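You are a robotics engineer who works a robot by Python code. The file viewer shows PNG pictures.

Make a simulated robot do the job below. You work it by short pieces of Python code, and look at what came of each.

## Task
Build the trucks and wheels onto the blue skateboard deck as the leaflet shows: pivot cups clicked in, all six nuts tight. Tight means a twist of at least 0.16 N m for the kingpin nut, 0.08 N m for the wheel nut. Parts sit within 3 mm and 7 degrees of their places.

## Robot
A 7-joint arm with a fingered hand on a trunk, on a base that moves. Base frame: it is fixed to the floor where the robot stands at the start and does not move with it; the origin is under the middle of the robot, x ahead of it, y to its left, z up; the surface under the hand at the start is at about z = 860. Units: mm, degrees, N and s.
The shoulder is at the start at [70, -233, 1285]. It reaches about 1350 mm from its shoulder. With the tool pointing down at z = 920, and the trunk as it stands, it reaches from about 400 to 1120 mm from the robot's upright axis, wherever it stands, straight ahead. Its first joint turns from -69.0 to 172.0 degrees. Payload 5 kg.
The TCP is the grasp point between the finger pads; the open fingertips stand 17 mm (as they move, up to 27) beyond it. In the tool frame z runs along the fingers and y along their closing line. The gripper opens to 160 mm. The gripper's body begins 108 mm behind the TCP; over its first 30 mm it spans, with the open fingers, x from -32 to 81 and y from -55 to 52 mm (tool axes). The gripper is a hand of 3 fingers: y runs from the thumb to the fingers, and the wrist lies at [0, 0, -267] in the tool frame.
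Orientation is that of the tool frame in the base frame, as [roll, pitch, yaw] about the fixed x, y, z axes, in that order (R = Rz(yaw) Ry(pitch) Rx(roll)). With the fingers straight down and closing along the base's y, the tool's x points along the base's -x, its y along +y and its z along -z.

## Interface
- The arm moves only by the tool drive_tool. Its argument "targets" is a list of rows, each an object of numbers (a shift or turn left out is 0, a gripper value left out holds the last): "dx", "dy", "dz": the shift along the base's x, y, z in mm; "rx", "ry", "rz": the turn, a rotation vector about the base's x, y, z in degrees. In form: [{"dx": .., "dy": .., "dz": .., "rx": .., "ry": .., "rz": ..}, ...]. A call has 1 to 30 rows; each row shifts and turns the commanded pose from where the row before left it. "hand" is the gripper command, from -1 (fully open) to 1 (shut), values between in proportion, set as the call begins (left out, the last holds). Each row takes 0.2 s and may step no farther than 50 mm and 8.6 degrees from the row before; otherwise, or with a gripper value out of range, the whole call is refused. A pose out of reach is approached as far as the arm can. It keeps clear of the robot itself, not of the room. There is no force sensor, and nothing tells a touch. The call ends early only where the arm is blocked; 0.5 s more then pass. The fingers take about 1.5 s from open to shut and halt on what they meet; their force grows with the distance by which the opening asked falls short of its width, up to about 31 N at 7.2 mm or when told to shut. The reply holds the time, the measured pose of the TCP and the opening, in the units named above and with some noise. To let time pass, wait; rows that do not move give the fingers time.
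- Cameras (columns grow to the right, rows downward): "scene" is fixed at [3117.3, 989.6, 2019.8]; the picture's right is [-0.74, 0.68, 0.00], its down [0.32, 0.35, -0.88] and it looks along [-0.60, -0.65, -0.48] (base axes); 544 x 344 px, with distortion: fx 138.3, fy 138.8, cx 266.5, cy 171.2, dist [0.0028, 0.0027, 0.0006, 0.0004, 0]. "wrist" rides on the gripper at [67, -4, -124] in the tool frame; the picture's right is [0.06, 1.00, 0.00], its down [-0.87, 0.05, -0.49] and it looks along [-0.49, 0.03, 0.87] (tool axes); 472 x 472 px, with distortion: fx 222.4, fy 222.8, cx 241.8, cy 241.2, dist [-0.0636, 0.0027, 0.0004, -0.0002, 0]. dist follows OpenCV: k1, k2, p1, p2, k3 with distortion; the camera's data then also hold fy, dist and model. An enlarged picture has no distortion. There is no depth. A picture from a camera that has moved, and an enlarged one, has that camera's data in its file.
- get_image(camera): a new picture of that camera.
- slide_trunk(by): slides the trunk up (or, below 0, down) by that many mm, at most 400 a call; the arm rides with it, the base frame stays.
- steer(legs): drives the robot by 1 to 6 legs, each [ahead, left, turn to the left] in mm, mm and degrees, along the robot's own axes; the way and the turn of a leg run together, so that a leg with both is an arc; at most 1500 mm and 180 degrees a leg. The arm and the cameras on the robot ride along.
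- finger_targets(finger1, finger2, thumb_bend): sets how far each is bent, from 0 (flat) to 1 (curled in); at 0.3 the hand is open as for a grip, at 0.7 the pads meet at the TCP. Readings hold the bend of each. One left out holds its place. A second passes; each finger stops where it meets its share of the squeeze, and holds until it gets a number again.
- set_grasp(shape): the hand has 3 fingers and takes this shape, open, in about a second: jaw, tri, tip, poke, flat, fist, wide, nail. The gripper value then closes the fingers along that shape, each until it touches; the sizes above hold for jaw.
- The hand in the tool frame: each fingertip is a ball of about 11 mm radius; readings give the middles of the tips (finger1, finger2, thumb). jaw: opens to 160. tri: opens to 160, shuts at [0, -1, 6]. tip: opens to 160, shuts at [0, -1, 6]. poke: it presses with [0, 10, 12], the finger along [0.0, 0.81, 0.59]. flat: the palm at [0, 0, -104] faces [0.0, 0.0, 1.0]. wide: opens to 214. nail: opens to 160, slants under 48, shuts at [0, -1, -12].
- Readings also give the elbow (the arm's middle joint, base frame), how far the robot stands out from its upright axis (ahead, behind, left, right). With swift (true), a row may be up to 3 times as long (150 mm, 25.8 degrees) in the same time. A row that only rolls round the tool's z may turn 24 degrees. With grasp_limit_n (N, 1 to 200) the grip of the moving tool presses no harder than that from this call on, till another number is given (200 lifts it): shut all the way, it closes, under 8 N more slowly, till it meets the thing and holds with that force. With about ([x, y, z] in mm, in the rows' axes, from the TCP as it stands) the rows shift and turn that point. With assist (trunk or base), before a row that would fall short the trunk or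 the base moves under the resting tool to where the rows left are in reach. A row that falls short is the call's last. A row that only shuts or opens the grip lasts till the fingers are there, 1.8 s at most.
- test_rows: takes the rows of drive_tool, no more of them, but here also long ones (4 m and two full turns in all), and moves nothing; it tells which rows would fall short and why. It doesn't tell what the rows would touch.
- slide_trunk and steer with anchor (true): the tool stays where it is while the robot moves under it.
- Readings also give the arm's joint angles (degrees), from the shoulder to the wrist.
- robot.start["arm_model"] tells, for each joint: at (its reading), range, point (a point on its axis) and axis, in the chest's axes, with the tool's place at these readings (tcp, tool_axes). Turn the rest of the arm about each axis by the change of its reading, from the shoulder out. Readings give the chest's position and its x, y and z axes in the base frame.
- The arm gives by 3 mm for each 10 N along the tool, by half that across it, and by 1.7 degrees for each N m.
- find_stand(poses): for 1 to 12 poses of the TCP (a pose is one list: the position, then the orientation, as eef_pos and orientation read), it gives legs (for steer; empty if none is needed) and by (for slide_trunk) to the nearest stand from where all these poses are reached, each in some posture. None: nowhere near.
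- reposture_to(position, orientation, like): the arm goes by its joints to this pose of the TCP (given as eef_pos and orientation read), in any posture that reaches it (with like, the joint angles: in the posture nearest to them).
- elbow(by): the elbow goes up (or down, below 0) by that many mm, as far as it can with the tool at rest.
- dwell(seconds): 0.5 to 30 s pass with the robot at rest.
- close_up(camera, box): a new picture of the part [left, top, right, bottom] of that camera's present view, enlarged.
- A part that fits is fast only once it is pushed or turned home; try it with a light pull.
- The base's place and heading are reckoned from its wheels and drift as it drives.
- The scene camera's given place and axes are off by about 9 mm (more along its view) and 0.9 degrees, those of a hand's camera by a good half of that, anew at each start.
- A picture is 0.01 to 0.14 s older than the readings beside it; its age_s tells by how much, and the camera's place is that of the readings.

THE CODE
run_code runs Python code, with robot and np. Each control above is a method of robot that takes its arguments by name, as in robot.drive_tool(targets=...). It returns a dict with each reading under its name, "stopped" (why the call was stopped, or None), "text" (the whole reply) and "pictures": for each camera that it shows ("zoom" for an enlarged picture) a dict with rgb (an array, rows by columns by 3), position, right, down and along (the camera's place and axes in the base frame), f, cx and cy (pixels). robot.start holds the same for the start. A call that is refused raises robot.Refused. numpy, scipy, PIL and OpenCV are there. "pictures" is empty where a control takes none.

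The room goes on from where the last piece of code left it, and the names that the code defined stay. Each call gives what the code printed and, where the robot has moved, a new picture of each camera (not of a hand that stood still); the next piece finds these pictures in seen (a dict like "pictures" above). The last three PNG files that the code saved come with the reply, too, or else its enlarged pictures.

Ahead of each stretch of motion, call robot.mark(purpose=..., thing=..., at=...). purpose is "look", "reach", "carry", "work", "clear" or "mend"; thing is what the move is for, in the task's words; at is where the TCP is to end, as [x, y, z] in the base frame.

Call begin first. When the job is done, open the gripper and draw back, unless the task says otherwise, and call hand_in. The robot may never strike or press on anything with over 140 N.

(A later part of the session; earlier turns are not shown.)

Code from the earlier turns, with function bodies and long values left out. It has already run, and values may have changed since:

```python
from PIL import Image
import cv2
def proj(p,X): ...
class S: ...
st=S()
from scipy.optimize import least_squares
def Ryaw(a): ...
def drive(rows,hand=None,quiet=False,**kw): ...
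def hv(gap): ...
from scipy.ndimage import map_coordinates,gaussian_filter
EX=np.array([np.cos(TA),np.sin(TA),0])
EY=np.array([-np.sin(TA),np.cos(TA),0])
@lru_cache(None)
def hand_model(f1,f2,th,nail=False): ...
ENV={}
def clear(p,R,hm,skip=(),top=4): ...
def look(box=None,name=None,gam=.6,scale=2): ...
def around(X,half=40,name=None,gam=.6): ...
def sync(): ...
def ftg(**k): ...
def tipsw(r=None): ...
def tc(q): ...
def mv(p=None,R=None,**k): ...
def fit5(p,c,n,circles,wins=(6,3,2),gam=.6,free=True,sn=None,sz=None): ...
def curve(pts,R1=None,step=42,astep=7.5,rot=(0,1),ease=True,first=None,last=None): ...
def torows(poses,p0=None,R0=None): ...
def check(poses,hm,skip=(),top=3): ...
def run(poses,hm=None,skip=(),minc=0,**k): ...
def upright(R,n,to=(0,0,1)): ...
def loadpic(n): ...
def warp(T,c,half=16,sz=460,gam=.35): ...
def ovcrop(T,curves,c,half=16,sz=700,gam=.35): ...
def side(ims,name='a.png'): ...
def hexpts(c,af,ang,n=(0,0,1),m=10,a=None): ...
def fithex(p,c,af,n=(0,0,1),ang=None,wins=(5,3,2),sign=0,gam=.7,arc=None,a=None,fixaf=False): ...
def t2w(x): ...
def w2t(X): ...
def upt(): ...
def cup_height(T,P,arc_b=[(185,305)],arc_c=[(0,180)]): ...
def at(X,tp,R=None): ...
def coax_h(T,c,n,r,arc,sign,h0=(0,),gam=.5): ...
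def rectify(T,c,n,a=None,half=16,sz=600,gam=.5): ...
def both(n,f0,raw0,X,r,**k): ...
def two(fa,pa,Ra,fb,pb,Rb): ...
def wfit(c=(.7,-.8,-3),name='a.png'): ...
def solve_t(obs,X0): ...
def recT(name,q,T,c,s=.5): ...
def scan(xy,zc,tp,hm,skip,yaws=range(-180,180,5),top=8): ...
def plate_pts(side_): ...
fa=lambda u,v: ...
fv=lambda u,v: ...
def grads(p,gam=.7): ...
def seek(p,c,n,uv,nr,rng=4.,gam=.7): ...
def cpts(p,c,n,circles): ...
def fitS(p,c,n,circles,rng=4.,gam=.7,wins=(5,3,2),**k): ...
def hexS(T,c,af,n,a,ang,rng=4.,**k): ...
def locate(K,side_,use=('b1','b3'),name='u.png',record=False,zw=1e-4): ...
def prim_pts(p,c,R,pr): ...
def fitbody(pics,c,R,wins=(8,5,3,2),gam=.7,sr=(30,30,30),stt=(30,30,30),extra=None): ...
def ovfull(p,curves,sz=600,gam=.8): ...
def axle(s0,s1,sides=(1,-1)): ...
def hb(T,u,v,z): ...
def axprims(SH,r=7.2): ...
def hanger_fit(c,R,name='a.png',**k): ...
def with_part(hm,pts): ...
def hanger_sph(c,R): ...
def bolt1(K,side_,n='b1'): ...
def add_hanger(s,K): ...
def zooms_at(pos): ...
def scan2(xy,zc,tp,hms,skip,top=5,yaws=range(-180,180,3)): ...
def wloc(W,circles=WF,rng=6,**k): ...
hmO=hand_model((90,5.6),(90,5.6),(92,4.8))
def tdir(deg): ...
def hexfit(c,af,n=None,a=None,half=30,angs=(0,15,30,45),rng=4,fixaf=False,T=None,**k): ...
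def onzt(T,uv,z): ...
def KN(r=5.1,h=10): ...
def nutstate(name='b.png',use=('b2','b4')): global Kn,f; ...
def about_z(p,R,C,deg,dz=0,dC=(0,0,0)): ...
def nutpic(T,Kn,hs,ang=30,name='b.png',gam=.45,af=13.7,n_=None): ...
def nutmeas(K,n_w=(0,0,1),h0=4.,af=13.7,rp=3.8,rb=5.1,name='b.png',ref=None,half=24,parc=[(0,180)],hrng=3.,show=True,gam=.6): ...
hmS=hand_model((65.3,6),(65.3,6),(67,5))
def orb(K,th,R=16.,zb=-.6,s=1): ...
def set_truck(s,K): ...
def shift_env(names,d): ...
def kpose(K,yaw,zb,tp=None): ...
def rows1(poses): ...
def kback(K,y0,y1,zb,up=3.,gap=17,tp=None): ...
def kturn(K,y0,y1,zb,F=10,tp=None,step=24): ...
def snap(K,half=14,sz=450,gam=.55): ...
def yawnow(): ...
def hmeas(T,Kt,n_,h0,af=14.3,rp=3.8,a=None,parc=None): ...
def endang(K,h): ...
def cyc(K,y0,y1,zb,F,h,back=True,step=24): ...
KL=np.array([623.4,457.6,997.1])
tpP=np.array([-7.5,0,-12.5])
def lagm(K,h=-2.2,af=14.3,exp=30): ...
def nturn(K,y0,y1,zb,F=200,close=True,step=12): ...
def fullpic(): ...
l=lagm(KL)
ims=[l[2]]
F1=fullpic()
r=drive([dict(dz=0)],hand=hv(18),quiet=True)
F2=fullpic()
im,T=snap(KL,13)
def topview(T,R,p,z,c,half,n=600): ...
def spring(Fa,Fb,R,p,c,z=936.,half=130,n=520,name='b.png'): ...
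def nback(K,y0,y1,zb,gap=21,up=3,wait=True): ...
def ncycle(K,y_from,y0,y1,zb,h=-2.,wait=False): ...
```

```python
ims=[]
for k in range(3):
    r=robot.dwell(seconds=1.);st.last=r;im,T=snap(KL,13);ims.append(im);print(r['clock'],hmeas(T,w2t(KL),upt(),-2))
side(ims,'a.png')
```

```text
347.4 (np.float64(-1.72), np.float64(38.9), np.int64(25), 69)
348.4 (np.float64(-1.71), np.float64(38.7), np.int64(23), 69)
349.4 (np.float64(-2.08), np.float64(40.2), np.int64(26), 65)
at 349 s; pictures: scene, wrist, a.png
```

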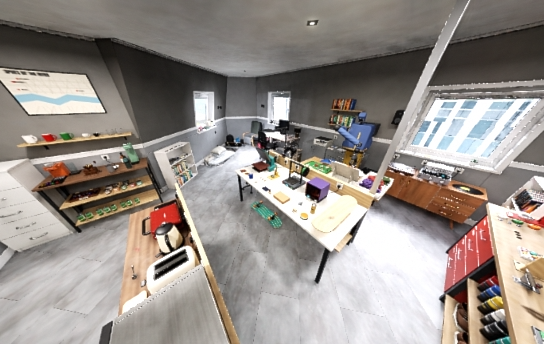

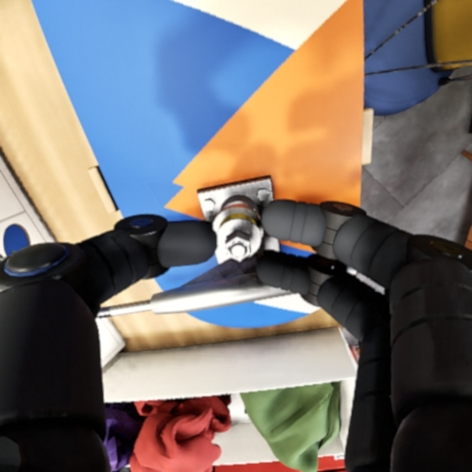

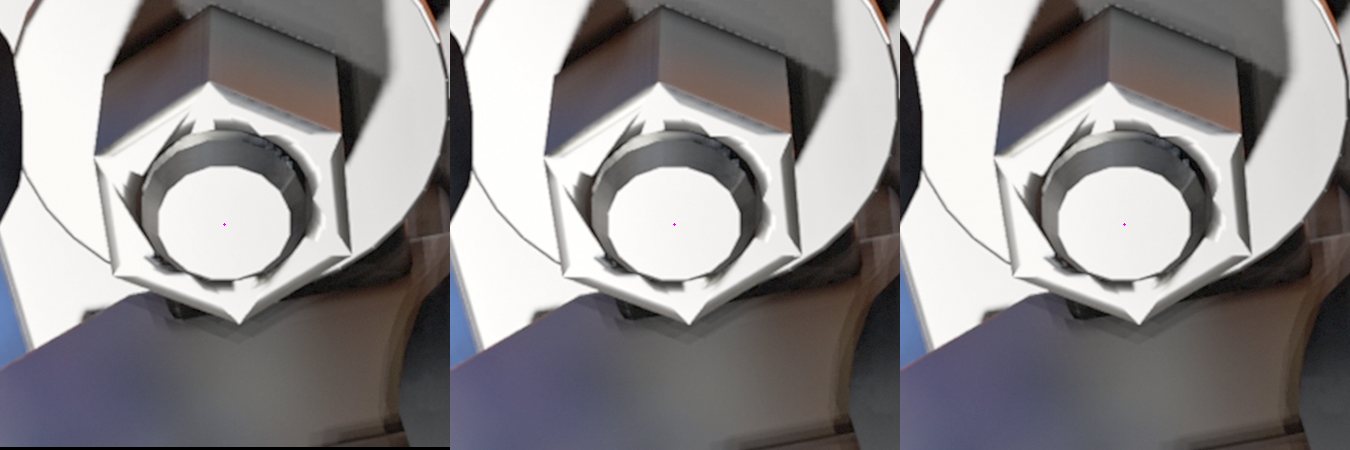

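```python
def wang(K,h=-2.):
    im,T=snap(K,13);m=hmeas(T,w2t(K),upt(),h);w=(yawnow()+180+m[1])%60;print('yaw %.0f  flats in room %.1f'%(yawnow()%360,w),m,st.last['fingertips']);return im,w
ims=[wang(KL)[0]]
r=run([kpose(KL,y_,z,tpP) for y_,z in ((70,10),(77,13),(85,13),(93,13))]);ims.append(wang(KL)[0])
r=run([kpose(KL,y_,z,tpP) for y_,z in ((101,13),(109,13),(117,13),(124,13))]);ims.append(wang(KL)[0])
side(ims,'a.png')
```

```text
yaw 70  flats in room 49.9 (np.float64(-2.06), np.float64(39.9), np.int64(23), 64) [[14.3, 20.8, -12.1], [-15.1, 21.3, -12.0], [-1.1, -23.0, -12.9]]
t 350.6 cmd [623.79 450.11 997.6 ] meas-cmd [ 0.1  -0.45 -0.63] rot [-0.12  0.1  -0.1 ] gap 21.4 q [108, -3, -119, 102, -58, 12, 11] 
yaw 93  flats in room 50.0 (np.float64(-1.92), np.float64(17.0), np.int64(40), 71) [[14.3, 20.8, -12.1], [-15.1, 21.3, -12.0], [-1.1, -23.0, -12.9]]
t 351.9 cmd [627.59 451.38 997.6 ] meas-cmd [ 1.49 -0.53 -0.29] rot [-0.32  0.15 -0.29] gap 21.4 q [111, -5, -123, 102, -53, 14, -18] 
yaw 124  flats in room 50.0 (np.float64(-1.88), np.float64(46.0), np.int64(27), 67) [[14.3, 20.8, -12.1], [-15.1, 21.3, -12.0], [-1.1, -23.0, -12.9]]
at 352 s; pictures: scene, wrist, a.png
```

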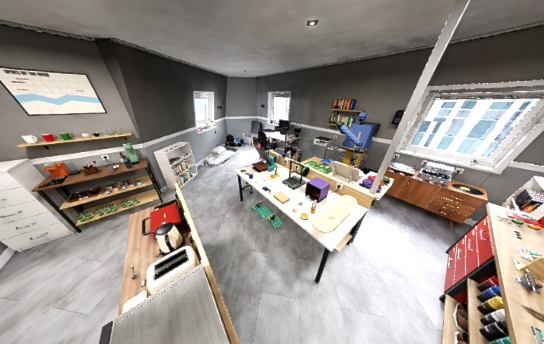

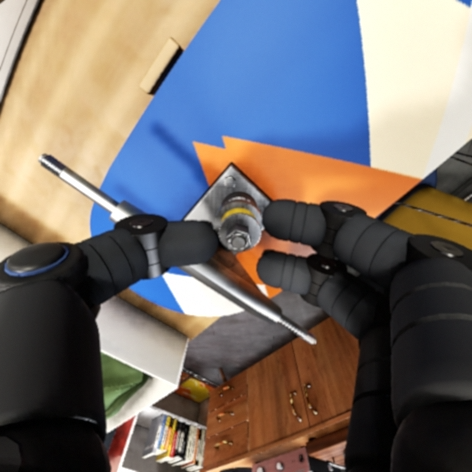

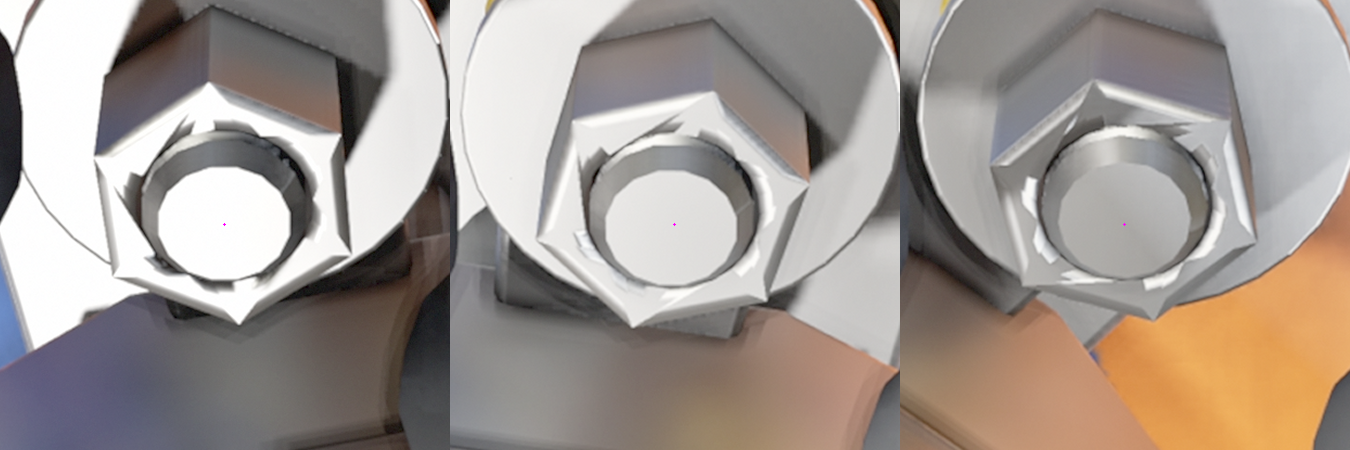

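```python
def wangc(K,h=-2.):
    q=around(K,26);T=tc(q);best=None;n_=upt()
    for an in range(0,60,5):
        try: g=hexS(T,w2t(K)+n_*h,14.3,n_,np.array([1.,0,0]),an,rng=1.5,wins=(4,3,2),fixaf=True,arc=[(300,360),(0,10),(65,135)])
        except Exception: g=None
        if g is not None and (best is None or g['sc']>best['sc']): best=g
    print('yaw %.0f rel %.1f room %.1f sc %d'%(yawnow()%360,best['ang'],(yawnow()+180+best['ang'])%60,best['sc']),st.last['fingertips'],np.round(st.m-st.p,1),np.round((st.mR*st.R.inv()).as_rotvec(degrees=True),2))
    return ovcrop(T,best['curves'],w2t(K),13,450,.5)
r=run([kpose(KL,124,z,tpP) for z in (7,3)])
robot.mark(purpose='work',thing='kingpin nut',at=kpose(KL,70,3,tpP)[0].tolist())
r=drive([dict(dz=0)],hand=1,grasp_limit_n=200,quiet=True);ims=[wangc(KL)]
r=drive(torows([kpose(KL,y_,3,tpP) for y_ in (117.5,111,104)]),quiet=True);ims+=[wangc(KL)];side(ims,'a.png')
```

```text
t 352.8 cmd [627.59 451.38 987.6 ] meas-cmd [0.16 1.01 0.97] rot [-0.08 -0.08 -0.47] gap 21.4 q [111, -5, -123, 102, -52, 13, -18] 
yaw 124 rel 9.1 room 13.1 sc 15 [[15.3, 5.3, -14.3], [-15.1, 13.6, -11.1], [-0.1, -15.4, -12.9]] [-0.4  2.   0.4] [-0.28  0.12 -0.39]
yaw 104 rel 18.1 room 2.1 sc 10 [[15.4, -1.9, -17.4], [-15.5, 15.2, -9.1], [1.0, -13.9, -12.8]] [0.3 1.3 0.5] [-0.14 -0.05 -0.34]
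at 356 s; pictures: scene, wrist, a.png
```

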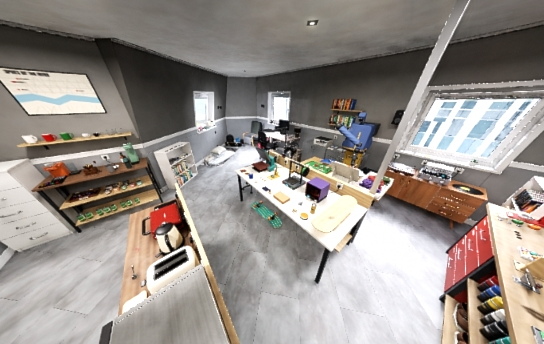

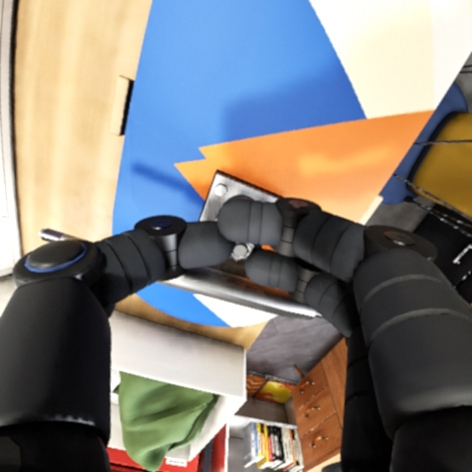

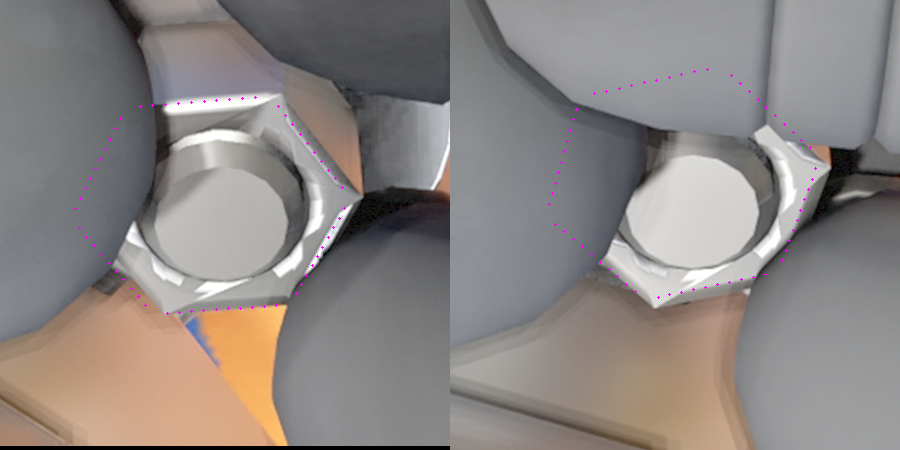

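```python
r=drive(torows([kpose(KL,y_,3,tpP) for y_ in (98,92,86)]),quiet=True);ims=[wangc(KL)]
r=drive(torows([kpose(KL,y_,3.3,tpP) for y_ in (80,74,68)]),quiet=True);ims+=[wangc(KL)];Fa=fullpic()
r=drive([dict(dz=0)],hand=hv(21),quiet=True);Fb=fullpic();ims+=[wang(KL)[0]];print('spring',spring(Fa,Fb,st.R,st.p,KL-90*EY,name=None)[::2],np.round((st.mR*st.R.inv()).as_rotvec(degrees=True),2));side(ims,'a.png')
```

```text
yaw 86 rel 5.7 room 31.7 sc 9 [[15.4, -1.9, -17.4], [-15.5, 15.2, -9.1], [1.0, -13.9, -12.8]] [2.1 0.6 1.3] [ 0.2   0.2  -0.28]
yaw 68 rel 18.1 room 26.1 sc 7 [[15.3, -5.0, -18.1], [-14.8, 12.2, -10.3], [0.1, -11.2, -13.1]] [1.5 0.  2. ] [0.04 0.22 0.02]
yaw 68  flats in room 26.7 (np.float64(-1.98), np.float64(18.7), np.int64(25), 69) [[15.3, 19.9, -12.7], [-15.1, 27.1, -11.5], [-0.4, -22.8, -13.8]]
spring (0.152, 0.99872) [0.11 0.22 0.11]
at 360 s; pictures: scene, wrist, a.png
```

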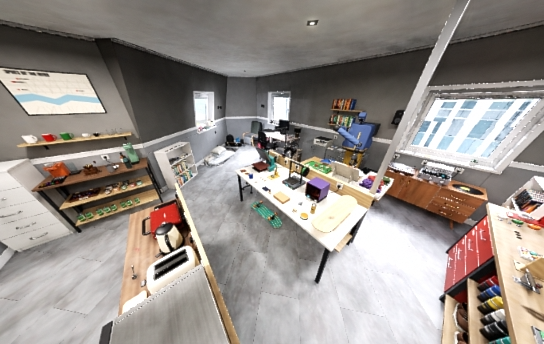

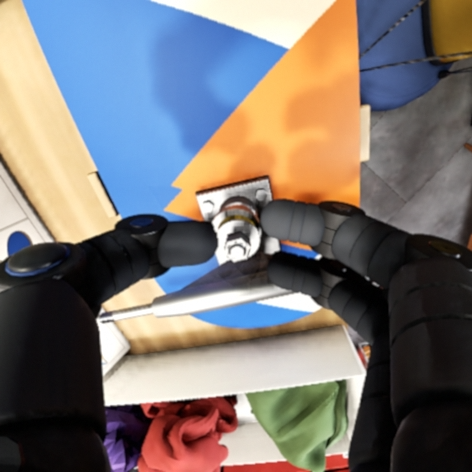

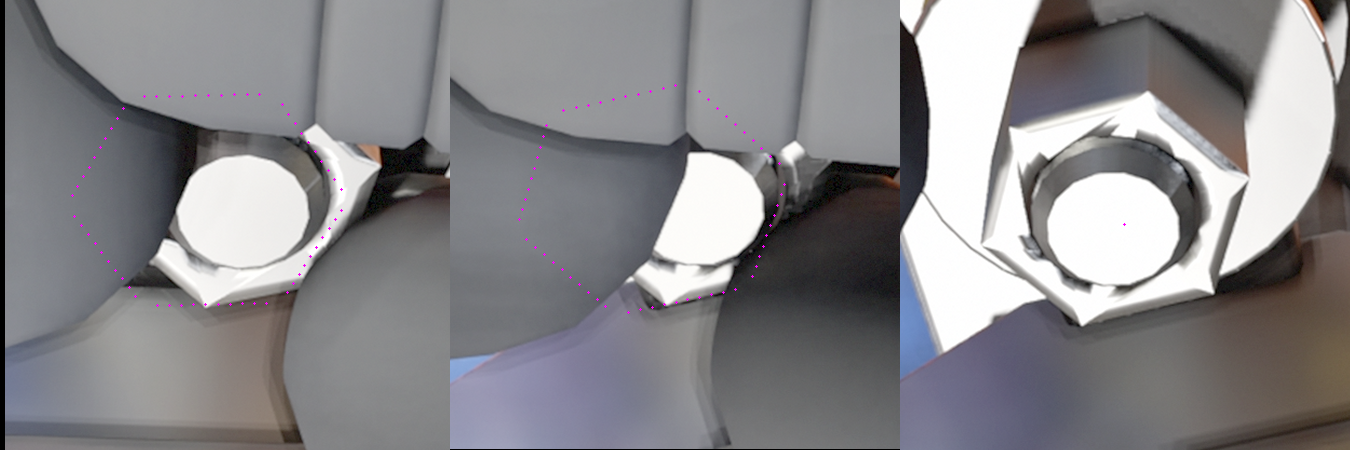

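```python
def ncyc(K,y0,y1,zb=4.,h=-2.,mid=True,tp=None,F=200):
    tp=tpP if tp is None else tp;yc=yawnow()%360;n=int(np.ceil(abs(y0-yc)/8.4))
    ps=[kpose(K,yc,zb+6,tp)]+[kpose(K,y_,zb+(9 if i<n-1 else 6),tp) for i,y_ in enumerate(np.linspace(yc,y0,n+1)[1:])]+[kpose(K,y0,zb,tp)]
    drive(torows(ps),quiet=True);im,w0=wang(K,h);ims=[im]
    n=int(np.ceil(abs(y1-y0)/8));ps=[kpose(K,y_,zb,tp) for y_ in np.linspace(y0,y1,n+1)[1:]]
    drive([dict(dz=0)]+torows(ps),hand=1,grasp_limit_n=F,quiet=True);ims.append(snap(K,13,gam=.5)[0]);print('  closed',st.last['fingertips'],np.round(st.m-st.p,1),np.round((st.mR*st.R.inv()).as_rotvec(degrees=True),2))
    drive([dict(dz=0)],hand=hv(21),quiet=True);im,w1=wang(K,h);ims.append(im)
    lag=((w1-(y1+180))%60-19+20)%60-20;print('  lag',round(lag,1),'t',st.last['clock']);return lag,ims
allims=[]
for y0,y1 in ((124,77),(128,70)):
    lag,ims=ncyc(KL,y0,y1);allims.append(ims)
    if abs(lag)>6: break
side(allims[0],'a.png')
if len(allims)>1: side(allims[1],'b.png')
```

```text
yaw 124  flats in room 43.9 (np.float64(-2.0), np.float64(39.9), np.int64(24), 61) [[15.3, 19.9, -12.7], [-15.0, 20.4, -11.4], [0.2, -22.0, -14.4]]
  closed [[15.0, -1.7, -15.7], [-15.4, 14.9, -10.8], [-0.2, -12.9, -12.0]] [1.1 0.8 2.1] [ 0.21  0.25 -0.11]
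yaw 77  flats in room 41.6 (np.float64(-1.64), np.float64(24.6), np.int64(37), 69) [[14.7, 19.4, -11.7], [-15.0, 21.5, -12.0], [0.0, -22.7, -13.5]]
  lag 5.6 t 369.8
yaw 128  flats in room 8.0 (np.float64(-1.9), np.float64(60.0), np.int64(32), 20) [[15.2, 20.6, -12.4], [-15.0, 21.5, -12.0], [0.0, -22.7, -13.5]]
  closed [[15.3, -1.5, -16.7], [-15.4, 14.9, -10.1], [-0.2, -14.2, -12.3]] [2.  1.2 1.1] [ 0.19  0.07 -0.23]
yaw 70  flats in room 38.5 (np.float64(-1.71), np.float64(28.5), np.int64(41), 67) [[14.4, 20.7, -11.8], [-15.5, 21.2, -10.5], [-0.3, -23.3, -12.7]]
  lag 9.5 t 378.0
at 378 s; pictures: scene, wrist, a.png, b.png
```

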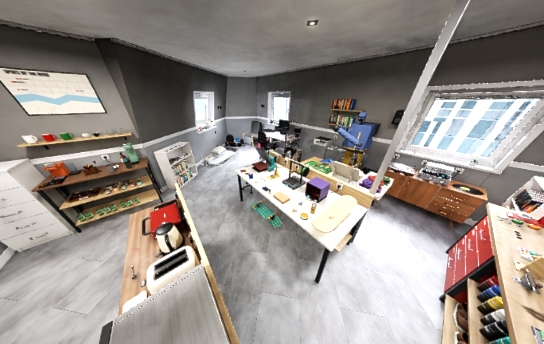

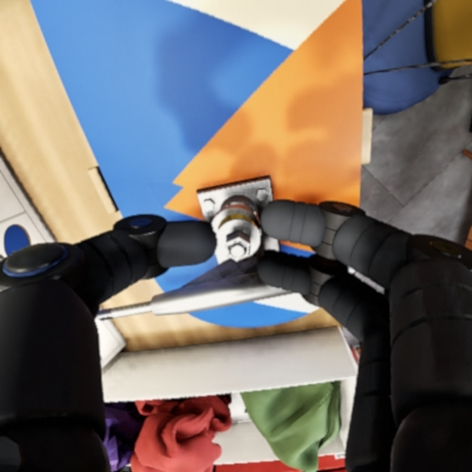

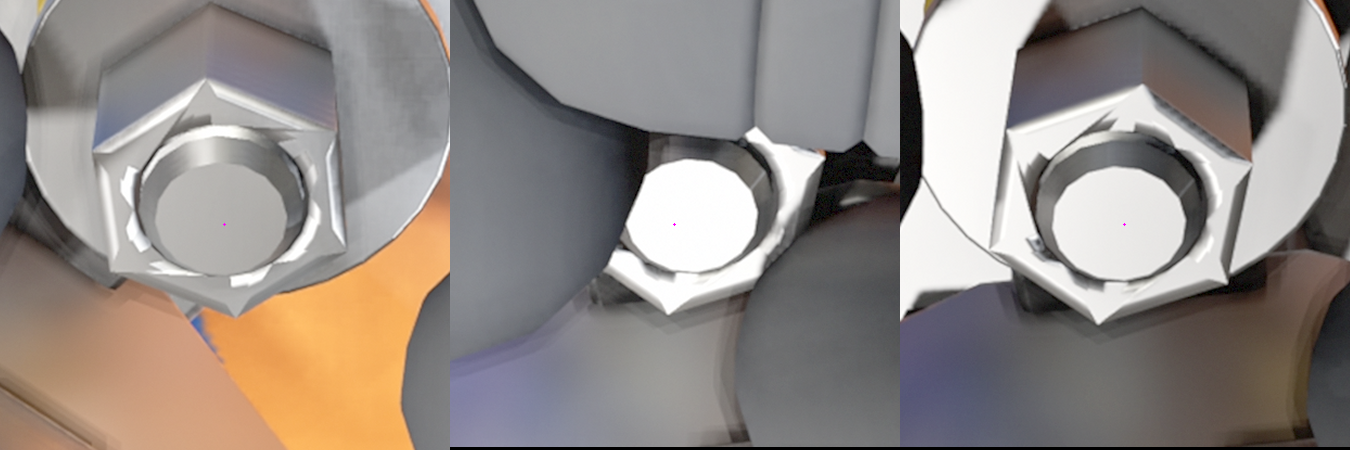

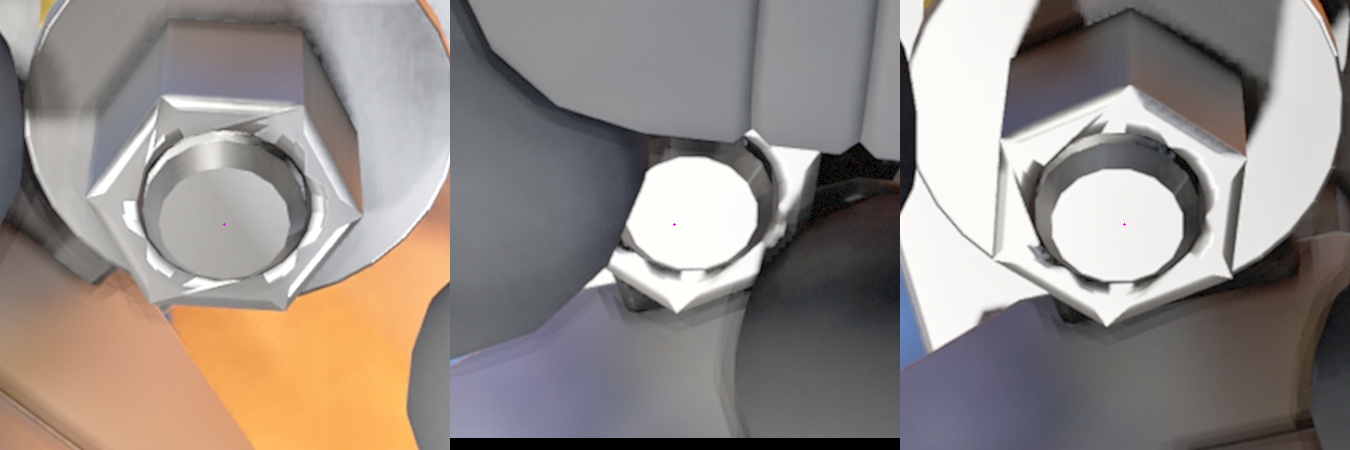

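```python
ims=[]
drive(torows([kpose(KL,70,10,tpP)]+[kpose(KL,y_,13,tpP) for y_ in np.linspace(70,120,7)[1:]]),quiet=True);ims.append(wang(KL)[0]);print(np.round(st.m-st.p,1))
for z in (9,6.5,4):
    drive(torows([kpose(KL,120,z,tpP)]),quiet=True);ims.append(wang(KL)[0]);print(z,np.round(st.m-st.p,1))
side(ims,'a.png');around(KL,60,'b.png',.5);
```

```text
yaw 120  flats in room 38.8 (np.float64(-1.87), np.float64(38.8), np.int64(28), 63) [[14.4, 20.7, -11.8], [-15.5, 21.2, -10.5], [-0.3, -23.3, -12.7]]
[ 0.7  1.1 -0.4]
yaw 120  flats in room 38.6 (np.float64(-1.67), np.float64(38.6), np.int64(31), 63) [[14.4, 20.7, -11.8], [-15.5, 21.2, -10.5], [-0.3, -23.3, -12.7]]
9 [ 0.1  1.5 -1. ]
yaw 120  flats in room 38.9 (np.float64(-1.89), np.float64(38.9), np.int64(25), 64) [[14.4, 20.7, -11.8], [-15.5, 21.2, -10.5], [-0.3, -23.3, -12.7]]
6.5 [-0.5  1.7  0.6]
yaw 120  flats in room 39.1 (np.float64(-1.92), np.float64(39.1), np.int64(41), 64) [[14.4, 20.7, -11.8], [-15.5, 21.2, -10.5], [-0.3, -23.3, -12.7]]
4 [ 0.   1.9 -0.6]
at 382 s; pictures: scene, wrist, a.png, b.png
```

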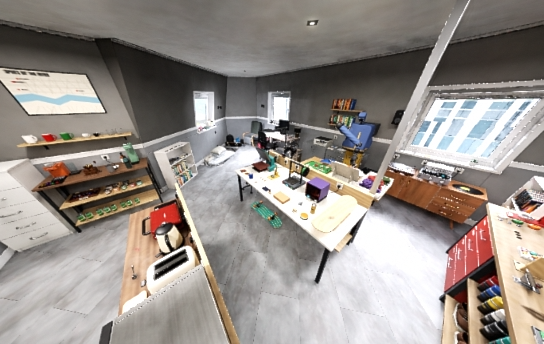

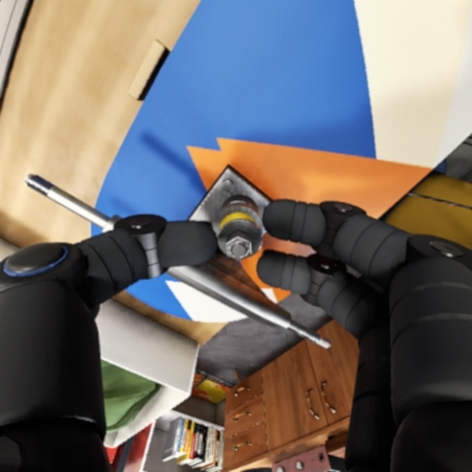

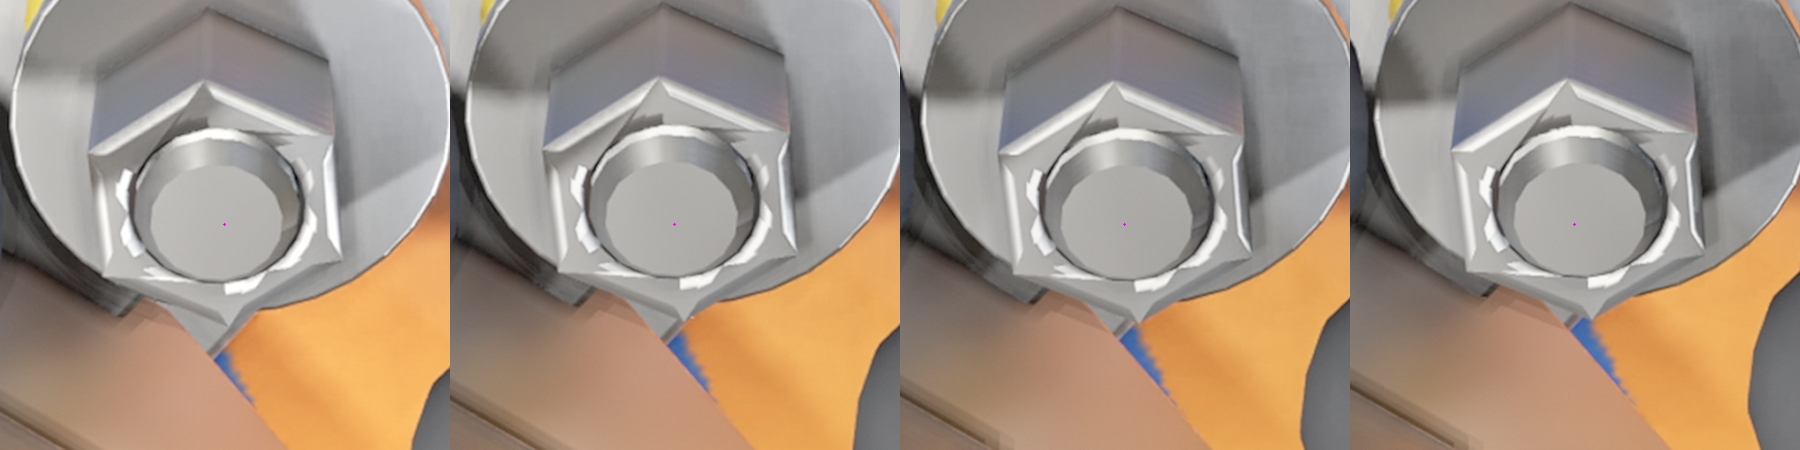

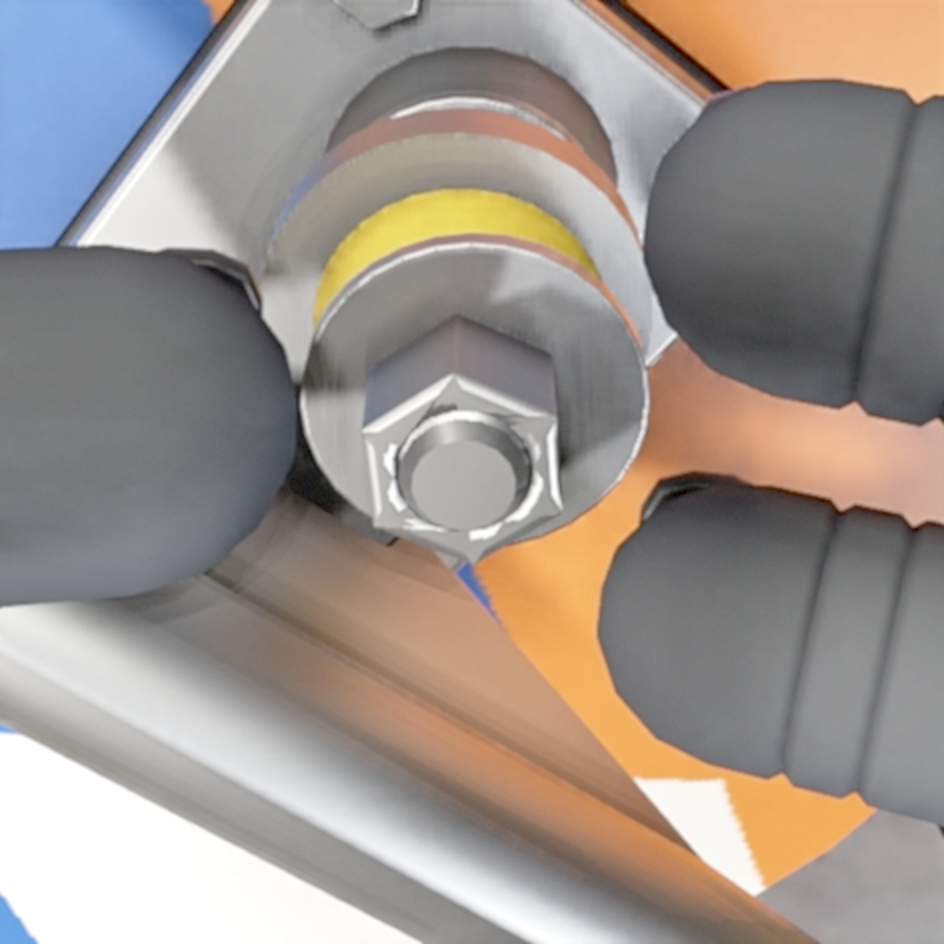

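```python
def relang(K,h=-2.,af=14.3,rp=3.8,n_w=(0,0,1),arcs=((55,135),(315,345)),parc=[(280,120)],a=None):
    n_=st.R.inv().apply(n_w);q=around(K,24);T=tc(q)
    p=fitS(T,w2t(K),n_,[(rp,0,parc,-1)],rng=2.5,wins=(5,3,2),free=False,sz=.01);c=p['c']+h*n_
    a=np.array([1.,0,0]) if a is None else a;a=a-n_*(a@n_);a/=np.linalg.norm(a);c2=proj(T,c);sc_=[]
    G=np.stack([gaussian_filter((T['rgb'][...,k]/255.)**.6,1.2) for k in range(3)])
    for an in np.arange(0,60,.5):
        P,N=hexpts(c,af,an,n_,a=a);uv=proj(T,P);ag=np.degrees(np.arctan2(*(uv-c2).T[::-1]))%360;m=np.zeros(len(uv),bool)
        for a0,a1 in arcs: m|=((ag-a0)%360)<=((a1-a0)%360)
        best=0
        for off in (-.25,0,.25):
            u1=proj(T,P+N*(off+.22));u0=proj(T,P+N*(off-.22));d=np.stack([map_coordinates(G[k],u1.T[::-1],order=1)-map_coordinates(G[k],u0.T[::-1],order=1) for k in range(3)])
            best=max(best,np.sqrt(np.linalg.norm(d,axis=0)[m]).mean())
        sc_.append(best)
    sc_=gaussian_filter(np.array(sc_),2,mode='wrap');an=np.argmax(sc_)*.5
    return an,ovcrop(T,[proj(T,hexpts(c,af,an,n_,a=a)[0])]+p['curves'],c,13,400,.5)
def rep_(K):
    an,im=relang(K);print('yaw %.0f rel %.1f room %.1f'%(yawnow()%360,an,(yawnow()+180+an)%60),st.last['fingertips'],np.round(st.m-st.p,1),np.round((st.mR*st.R.inv()).as_rotvec(degrees=True),2));return an,im
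ims=[rep_(KL)[1]]
robot.mark(purpose='work',thing='kingpin nut',at=kpose(KL,90,3,tpP)[0].tolist())
drive(torows([kpose(KL,118,3,tpP)])+[dict(dz=0)]*5,hand=1,grasp_limit_n=200,quiet=True);an,im=rep_(KL);ims.append(im);y_=118
while y_>92 and 8<an<38:
    y_-=9;drive(torows([kpose(KL,y_,3,tpP)]),quiet=True);an,im=rep_(KL);ims.append(im)
side(ims,'a.png')
```

```text
yaw 120 rel 41.5 room 41.5 [[14.4, 20.7, -11.8], [-15.5, 21.2, -10.5], [-0.3, -23.3, -12.7]] [ 0.   1.9 -0.6] [-0.02  0.18 -0.19]
yaw 118 rel 46.5 room 44.5 [[15.1, -1.3, -17.9], [-15.0, 15.3, -9.6], [0.2, -13.6, -13.1]] [ 0.8  1.1 -0.1] [-0.01  0.34 -0.03]
at 383 s; pictures: scene, wrist, a.png
```

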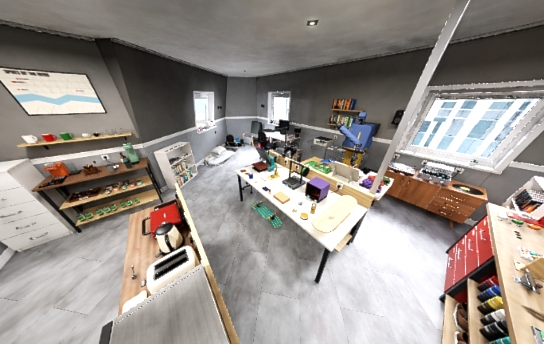

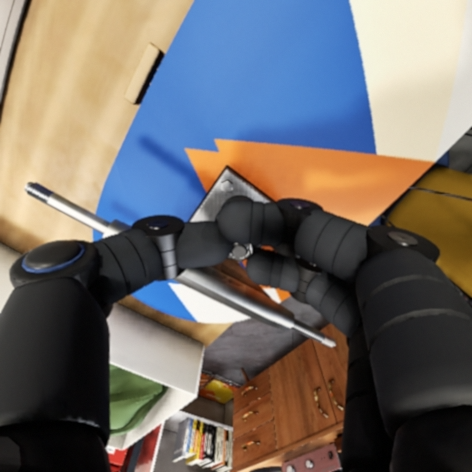

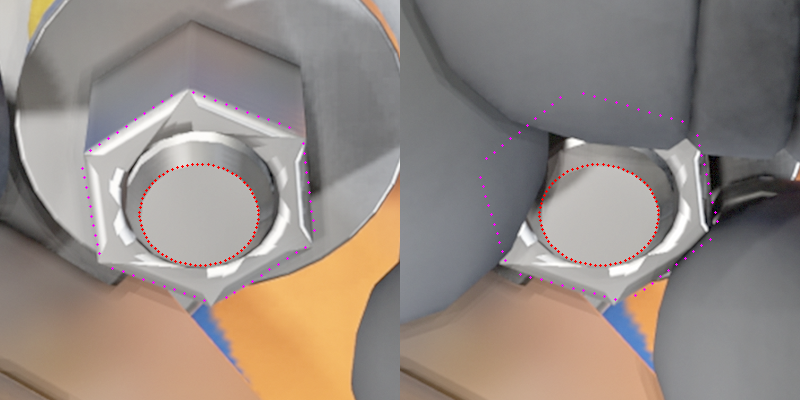

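```python
def hyaw(K,names=('b1','b3','b2','b4')):
    """hand yaw against the plate: measured minus commanded, from the deck's edges and artwork"""
    return fullpic()
HP=[(st.R,st.p.copy(),fullpic())];ims=[]
for y_ in (112,106):
    drive(torows([kpose(KL,y_,3,tpP)]),quiet=True);an,im=rep_(KL);ims.append(im);HP.append((st.R,st.p.copy(),fullpic()))
    if an>54 or an<8: break
side(ims,'a.png')
```

```text
yaw 112 rel 48.5 room 40.5 [[14.1, -0.8, -17.2], [-14.8, 16.3, -10.0], [0.7, -13.8, -11.6]] [-0.5  2.4  0.5] [0.05 0.07 0.07]
yaw 106 rel 49.0 room 35.0 [[14.1, -0.8, -17.2], [-14.7, 15.4, -10.3], [0.7, -13.8, -11.6]] [1.6 0.4 1.5] [ 0.   -0.04  0.14]
at 385 s; pictures: scene, wrist, a.png
```

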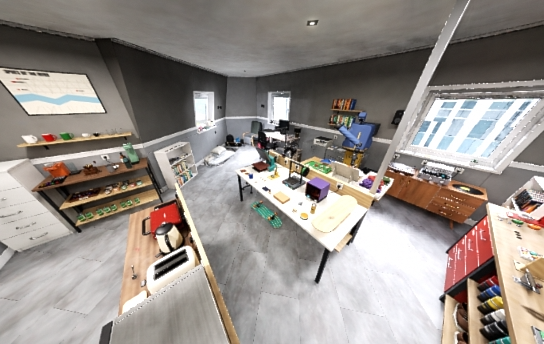

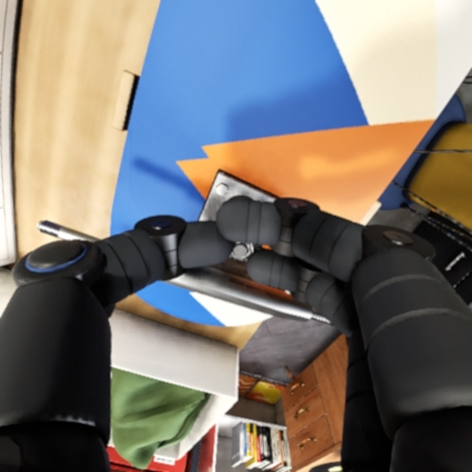

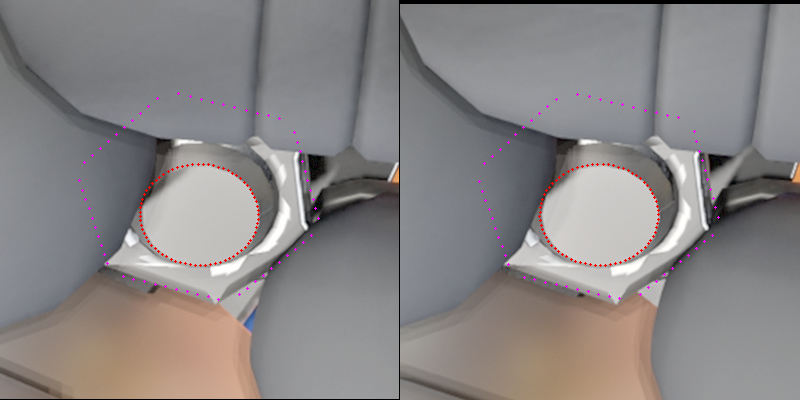

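```python
ims=[]
for y_ in (100,94,88,82):
    drive(torows([kpose(KL,y_,3,tpP)]),quiet=True);an,im=rep_(KL);ims.append(im);HP.append((st.R,st.p.copy(),fullpic()))
    if an>53 or an<8: break
side(ims,'a.png')
```

```text
yaw 100 rel 49.5 room 29.5 [[14.1, -0.8, -17.2], [-15.2, 15.9, -10.0], [0.7, -13.8, -11.6]] [0.5 1.8 2.2] [0.17 0.11 0.24]
yaw 94 rel 41.0 room 15.0 [[14.1, -0.8, -17.2], [-15.2, 15.9, -10.0], [0.7, -13.8, -11.6]] [0.9 0.7 1.5] [-0.08  0.09  0.23]
yaw 88 rel 45.0 room 13.0 [[14.1, -0.8, -17.2], [-15.2, 15.9, -10.0], [0.7, -13.8, -11.6]] [2.3 1.6 2.6] [0.15 0.17 0.29]
yaw 82 rel 50.0 room 12.0 [[14.1, -0.8, -17.2], [-15.3, 15.9, -10.4], [0.7, -13.8, -11.6]] [1.7 1.6 1.9] [ 0.17 -0.19 -0.27]
at 387 s; pictures: scene, wrist, a.png
```

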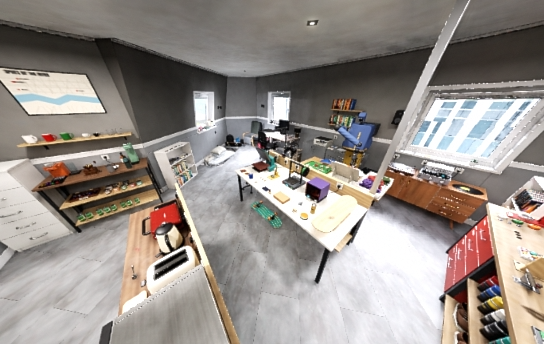

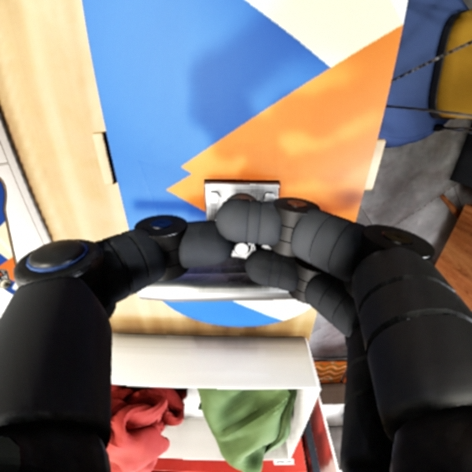

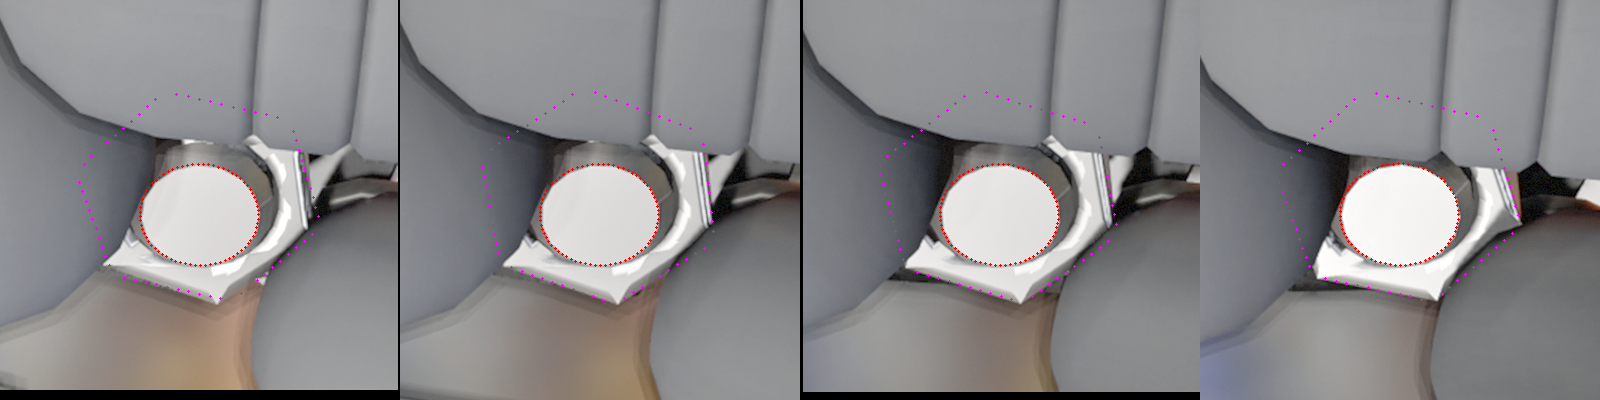

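```python
robot.mark(purpose='clear',thing='kingpin nut',at=kpose(KL,82,14,tpP)[0].tolist())
drive([dict(dz=0)],hand=hv(24),quiet=True);HP.append((st.R,st.p.copy(),fullpic()));im,w=wang(KL);print(np.round(st.m-st.p,1),np.round((st.mR*st.R.inv()).as_rotvec(degrees=True),2))
# wrist twist in each step against the open hand, from the deck's artwork
def twist(a,b):
    A,uv=topview(a[2],a[0],a[1],936.,KL-80*EY,130,520);B,uvb=topview(b[2],b[0],b[1],936.,KL-80*EY,130,520)
    u=(np.arange(520)-259.5)*.5;c=KL-80*EY;X,Y=np.meshgrid(c[0]+u,c[1]-u);w=(X-KL[0])*EX[0]+(Y-KL[1])*EX[1]
    ok=lambda v:(v[...,1]<184)&(v[...,1]>6)&(v[...,0]>6)&(v[...,0]<466)
    m=(abs(w)<110)&ok(uv)&ok(uvb)&(np.hypot(X-KL[0],Y-KL[1])>42)
    g=lambda I:cv2.GaussianBlur((I[...,0].astype(np.float32)-I[...,2])/(I.astype(np.float32).sum(2)+60),(0,0),1.5)
    ga,gb=g(A),g(B);gy,gx=np.gradient(ga);sel=m&(np.hypot(gx,gy)>.012);yy,xx=np.nonzero(sel)
    def f(v):
        c_,s_=np.cos(v[0])*(1+v[3]),np.sin(v[0])*(1+v[3]);x2=260+c_*(xx-260)-s_*(yy-260)+v[1];y2=260+s_*(xx-260)+c_*(yy-260)+v[2]
        return map_coordinates(gb,[y2,x2],order=1)*v[4]+v[5]-ga[sel]
    s=least_squares(f,[0,0,0,0,1,0],x_scale=[.01,1,1,.01,.1,.01],loss='soft_l1',f_scale=.02,diff_step=None);return round(float(-np.degrees(s.x[0])),2),np.round(s.x[1:4],3),len(xx)
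for h_ in HP[:-1]: print(round(np.degrees(np.arctan2(*h_[0].apply([0,1,0])[1::-1]))-90)%360,twist(h_,HP[-1]))
side([im],'a.png')
```

```text
yaw 82  flats in room 13.9 (np.float64(-1.53), np.float64(51.9), np.int64(38), 71) [[14.8, 22.1, -12.6], [-14.9, 23.0, -12.1], [-0.5, -24.1, -13.3]]
[0.4 0.9 1.2] [-0.01 -0.06 -0.35]
118 (0.12, array([-1.64,  0.87, -0.01]), 6448)
112 (0.16, array([-0.65,  0.71,  0.01]), 7882)
106 (0.3, array([0.72, 0.75, 0.01]), 8419)
100 (0.49, array([1.87, 0.28, 0.01]), 7751)
94 (0.52, array([1.45, 0.71, 0.01]), 7753)
88 (0.69, array([3.24, 0.32, 0.01]), 7778)
82 (0.35, array([ 4.67, -2.17,  0.01]), 7993)
at 388 s; pictures: scene, wrist, a.png
```

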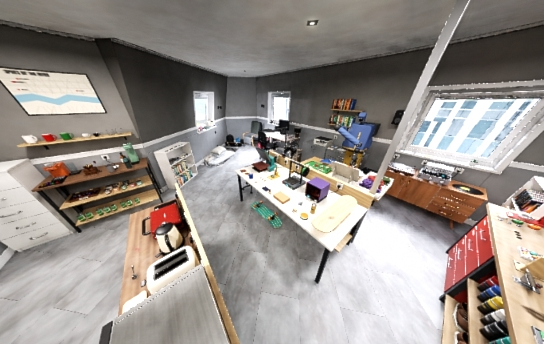

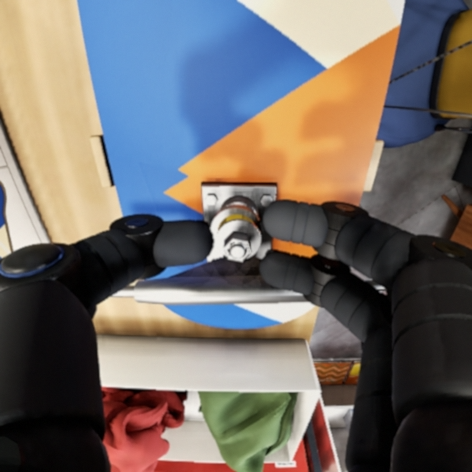

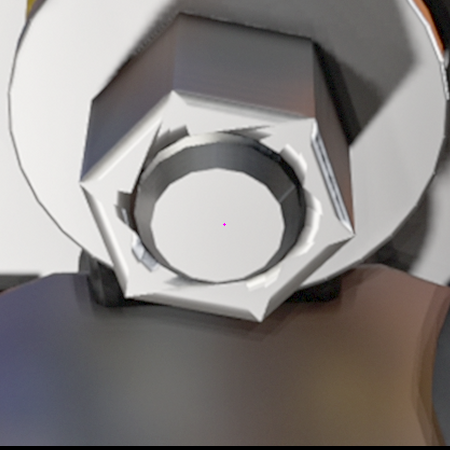

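```python
NUTL=13.9
for p_,R_,r_ in st.log:
    if 30<r_['clock']<39: print(round(r_['clock'],1),np.round(p_,1),np.round(R_.as_euler('xyz',degrees=True),1),r_['fingertips'],np.round(r_['eef_pos'],1))
for n in ('cupA','peg3','peg4','coneB','wnutB','wnutD','wheelB','bossR','pivR','kingR','plateR','post1'): print(n,ENV[n])
hmJ30=hand_model((26,6),(26,6),(27,4.5));hmJc2=hand_model((15,6),(15,6),(17,4.5))
print(scan2((869.3,162.8),887.5,(0,2.5,0),[hmJ30,hmJc2],['cupA'],12))
```

```text
31.8 [ 638.2  512.6 1014. ] [ 173.     0.8 -113. ] [[15.9, 21.5, 6.9], [-15.7, -25.0, -52.9], [0.2, -8.7, -5.7]] [ 637.3  513.2 1013.3]
32.7 [640.1 509.  976.6] [ 165.8    2.1 -113.2] [[15.9, 21.5, 6.9], [-15.7, -25.0, -52.9], [0.2, -8.7, -5.7]] [638.8 508.9 977.5]
34.0 [639.8 511.1 966.4] [ 169.3    2.8 -113.1] [[15.9, 21.5, 6.9], [-15.7, -25.0, -52.9], [-0.6, -9.7, -6.9]] [640.4 511.1 966.2]
36.8 [665.9 506.4 960.1] [ 169.3    2.8 -113.1] [[15.9, 30.6, 6.0], [-15.7, -25.0, -52.9], [0.1, -21.9, -3.1]] [666.5 506.4 968.1]
38.1 [ 668.  488. 1035.] [-180.    0. -110.] [[15.9, 30.6, 6.0], [-15.7, -25.0, -52.9], [0.1, -21.9, -3.1]] [ 667.9  487.3 1035. ]
cupA ('cyl', array([869, 163]), 10.5, 868.5, 885)
peg3 ('cyl', array([847.1, 112.8]), 8, 868.5, 879)
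peg4 ('cyl', array([852.3, 168. ]), 8, 868.5, 879)
coneB ('cyl', array([767.4, 198.5]), 12, 868.5, 880)
wnutB ('cyl', array([818.5, 204.7]), 7.3, 868.5, 876.5)
wnutD ('cyl', array([867, 120]), 7.3, 868.5, 877)
wheelB ('cyl', array([795.2, 128.7]), 27, 868.5, 901)
bossR ('cyl', array([593.9, 101. ]), 13.5, 940, 952)
pivR ('cyl', array([590.1,  58.3]), 12.4, 940, 960)
kingR ('cyl', array([593.9, 101. ]), 4.8, 940, 1001)
plateR ('box', array([592.2 ,  79.69, 938.  ]), array([[ 1.  ,  0.09,  0.  ],
       [-0.09,  1.  ,  0.  ],
       [ 0.  ,  0.  ,  1.  ]]), array([29., 39.,  8.]))
post1 ('cyl', array([902. ,  87.5]), 10, 867.8, 896)
[(1.3, -42, 'peg4', 'f12'), (1.1, -171, 'wnutD', 'f22'), (0.8, -174, 'peg4', 'f22'), (0.5, -39, 'peg4', 'f12'), (0.4, -45, 'wheelB', 'th1'), (0.2, -168, 'wnutD', 'f22'), (-0.1, -177, 'peg4', 'f22'), (-0.3, -36, 'peg4', 'f12'), (-0.5, -165, 'wnutD', 'f22'), (-0.9, -180, 'peg4', 'f22'), (-1.2, -33, 'peg4', 'f12'), (-1.2, -162, 'wnutD', 'f22')]
at 388 s; pictures: none, as the robot has not moved
```

```python
CA=np.array([869.3,162.8,884.])
r=run([kpose(KL,82,z,tpP) for z in (12,28,48)])
assert clear(st.p,st.R,hmO,[],1)[0][0]>3 and clear(st.p,st.R,hmS,[],1)[0][0]>3
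robot.mark(purpose='reach',thing='pivot cup',at=[869,163,888])
r=robot.set_grasp(shape='jaw');st.last=r
RC=Ryaw(-42);Pt=at([869.3,162.8,918],(0,2.5,0),RC)
poses=curve([[680,400,1050],[820,215,1005],Pt+[-5,5,25],Pt],RC,rot=(0,.85))
print(check(poses[:7],hmO,[]))
r=run(poses,hmJ30,[],minc=3,hand=hv(29),grasp_limit_n=200);print(r['fingertips'])
q=around(CA-[0,0,5],70,'a.png',.6);T=tc(q)
```

```text
t 390.1 cmd [ 622.36  450.17 1032.6 ] meas-cmd [-0.36  0.86  0.01] rot [-0.09 -0.19 -0.18] gap 23.8 q [109, -2, -115, 104, -61, 13, 22] 
[(26.0, 'haxleL', 'f22', 0), (27.9, 'hmidL', 'f22', 0), (34.2, 'hbodyL', 'f22', 2)]
clear [(9.8, 'easel', 'f10', 19), (19.3, 'wheelB', 'th2', 19), (21.0, 'cupA', 'f12', 19)] 20
t 396.1 cmd [867.63 160.94 918.  ] meas-cmd [-1.06 -0.9  -1.12] rot [ 0.32  0.1  -0.44] gap 30.1 q [94, 20, -114, 80, -68, 7, 103] 
[[15.0, 25.2, 5.5], [-14.6, 25.2, 6.3], [0.1, -26.4, 4.2]]
at 396 s; pictures: scene, wrist, a.png
```

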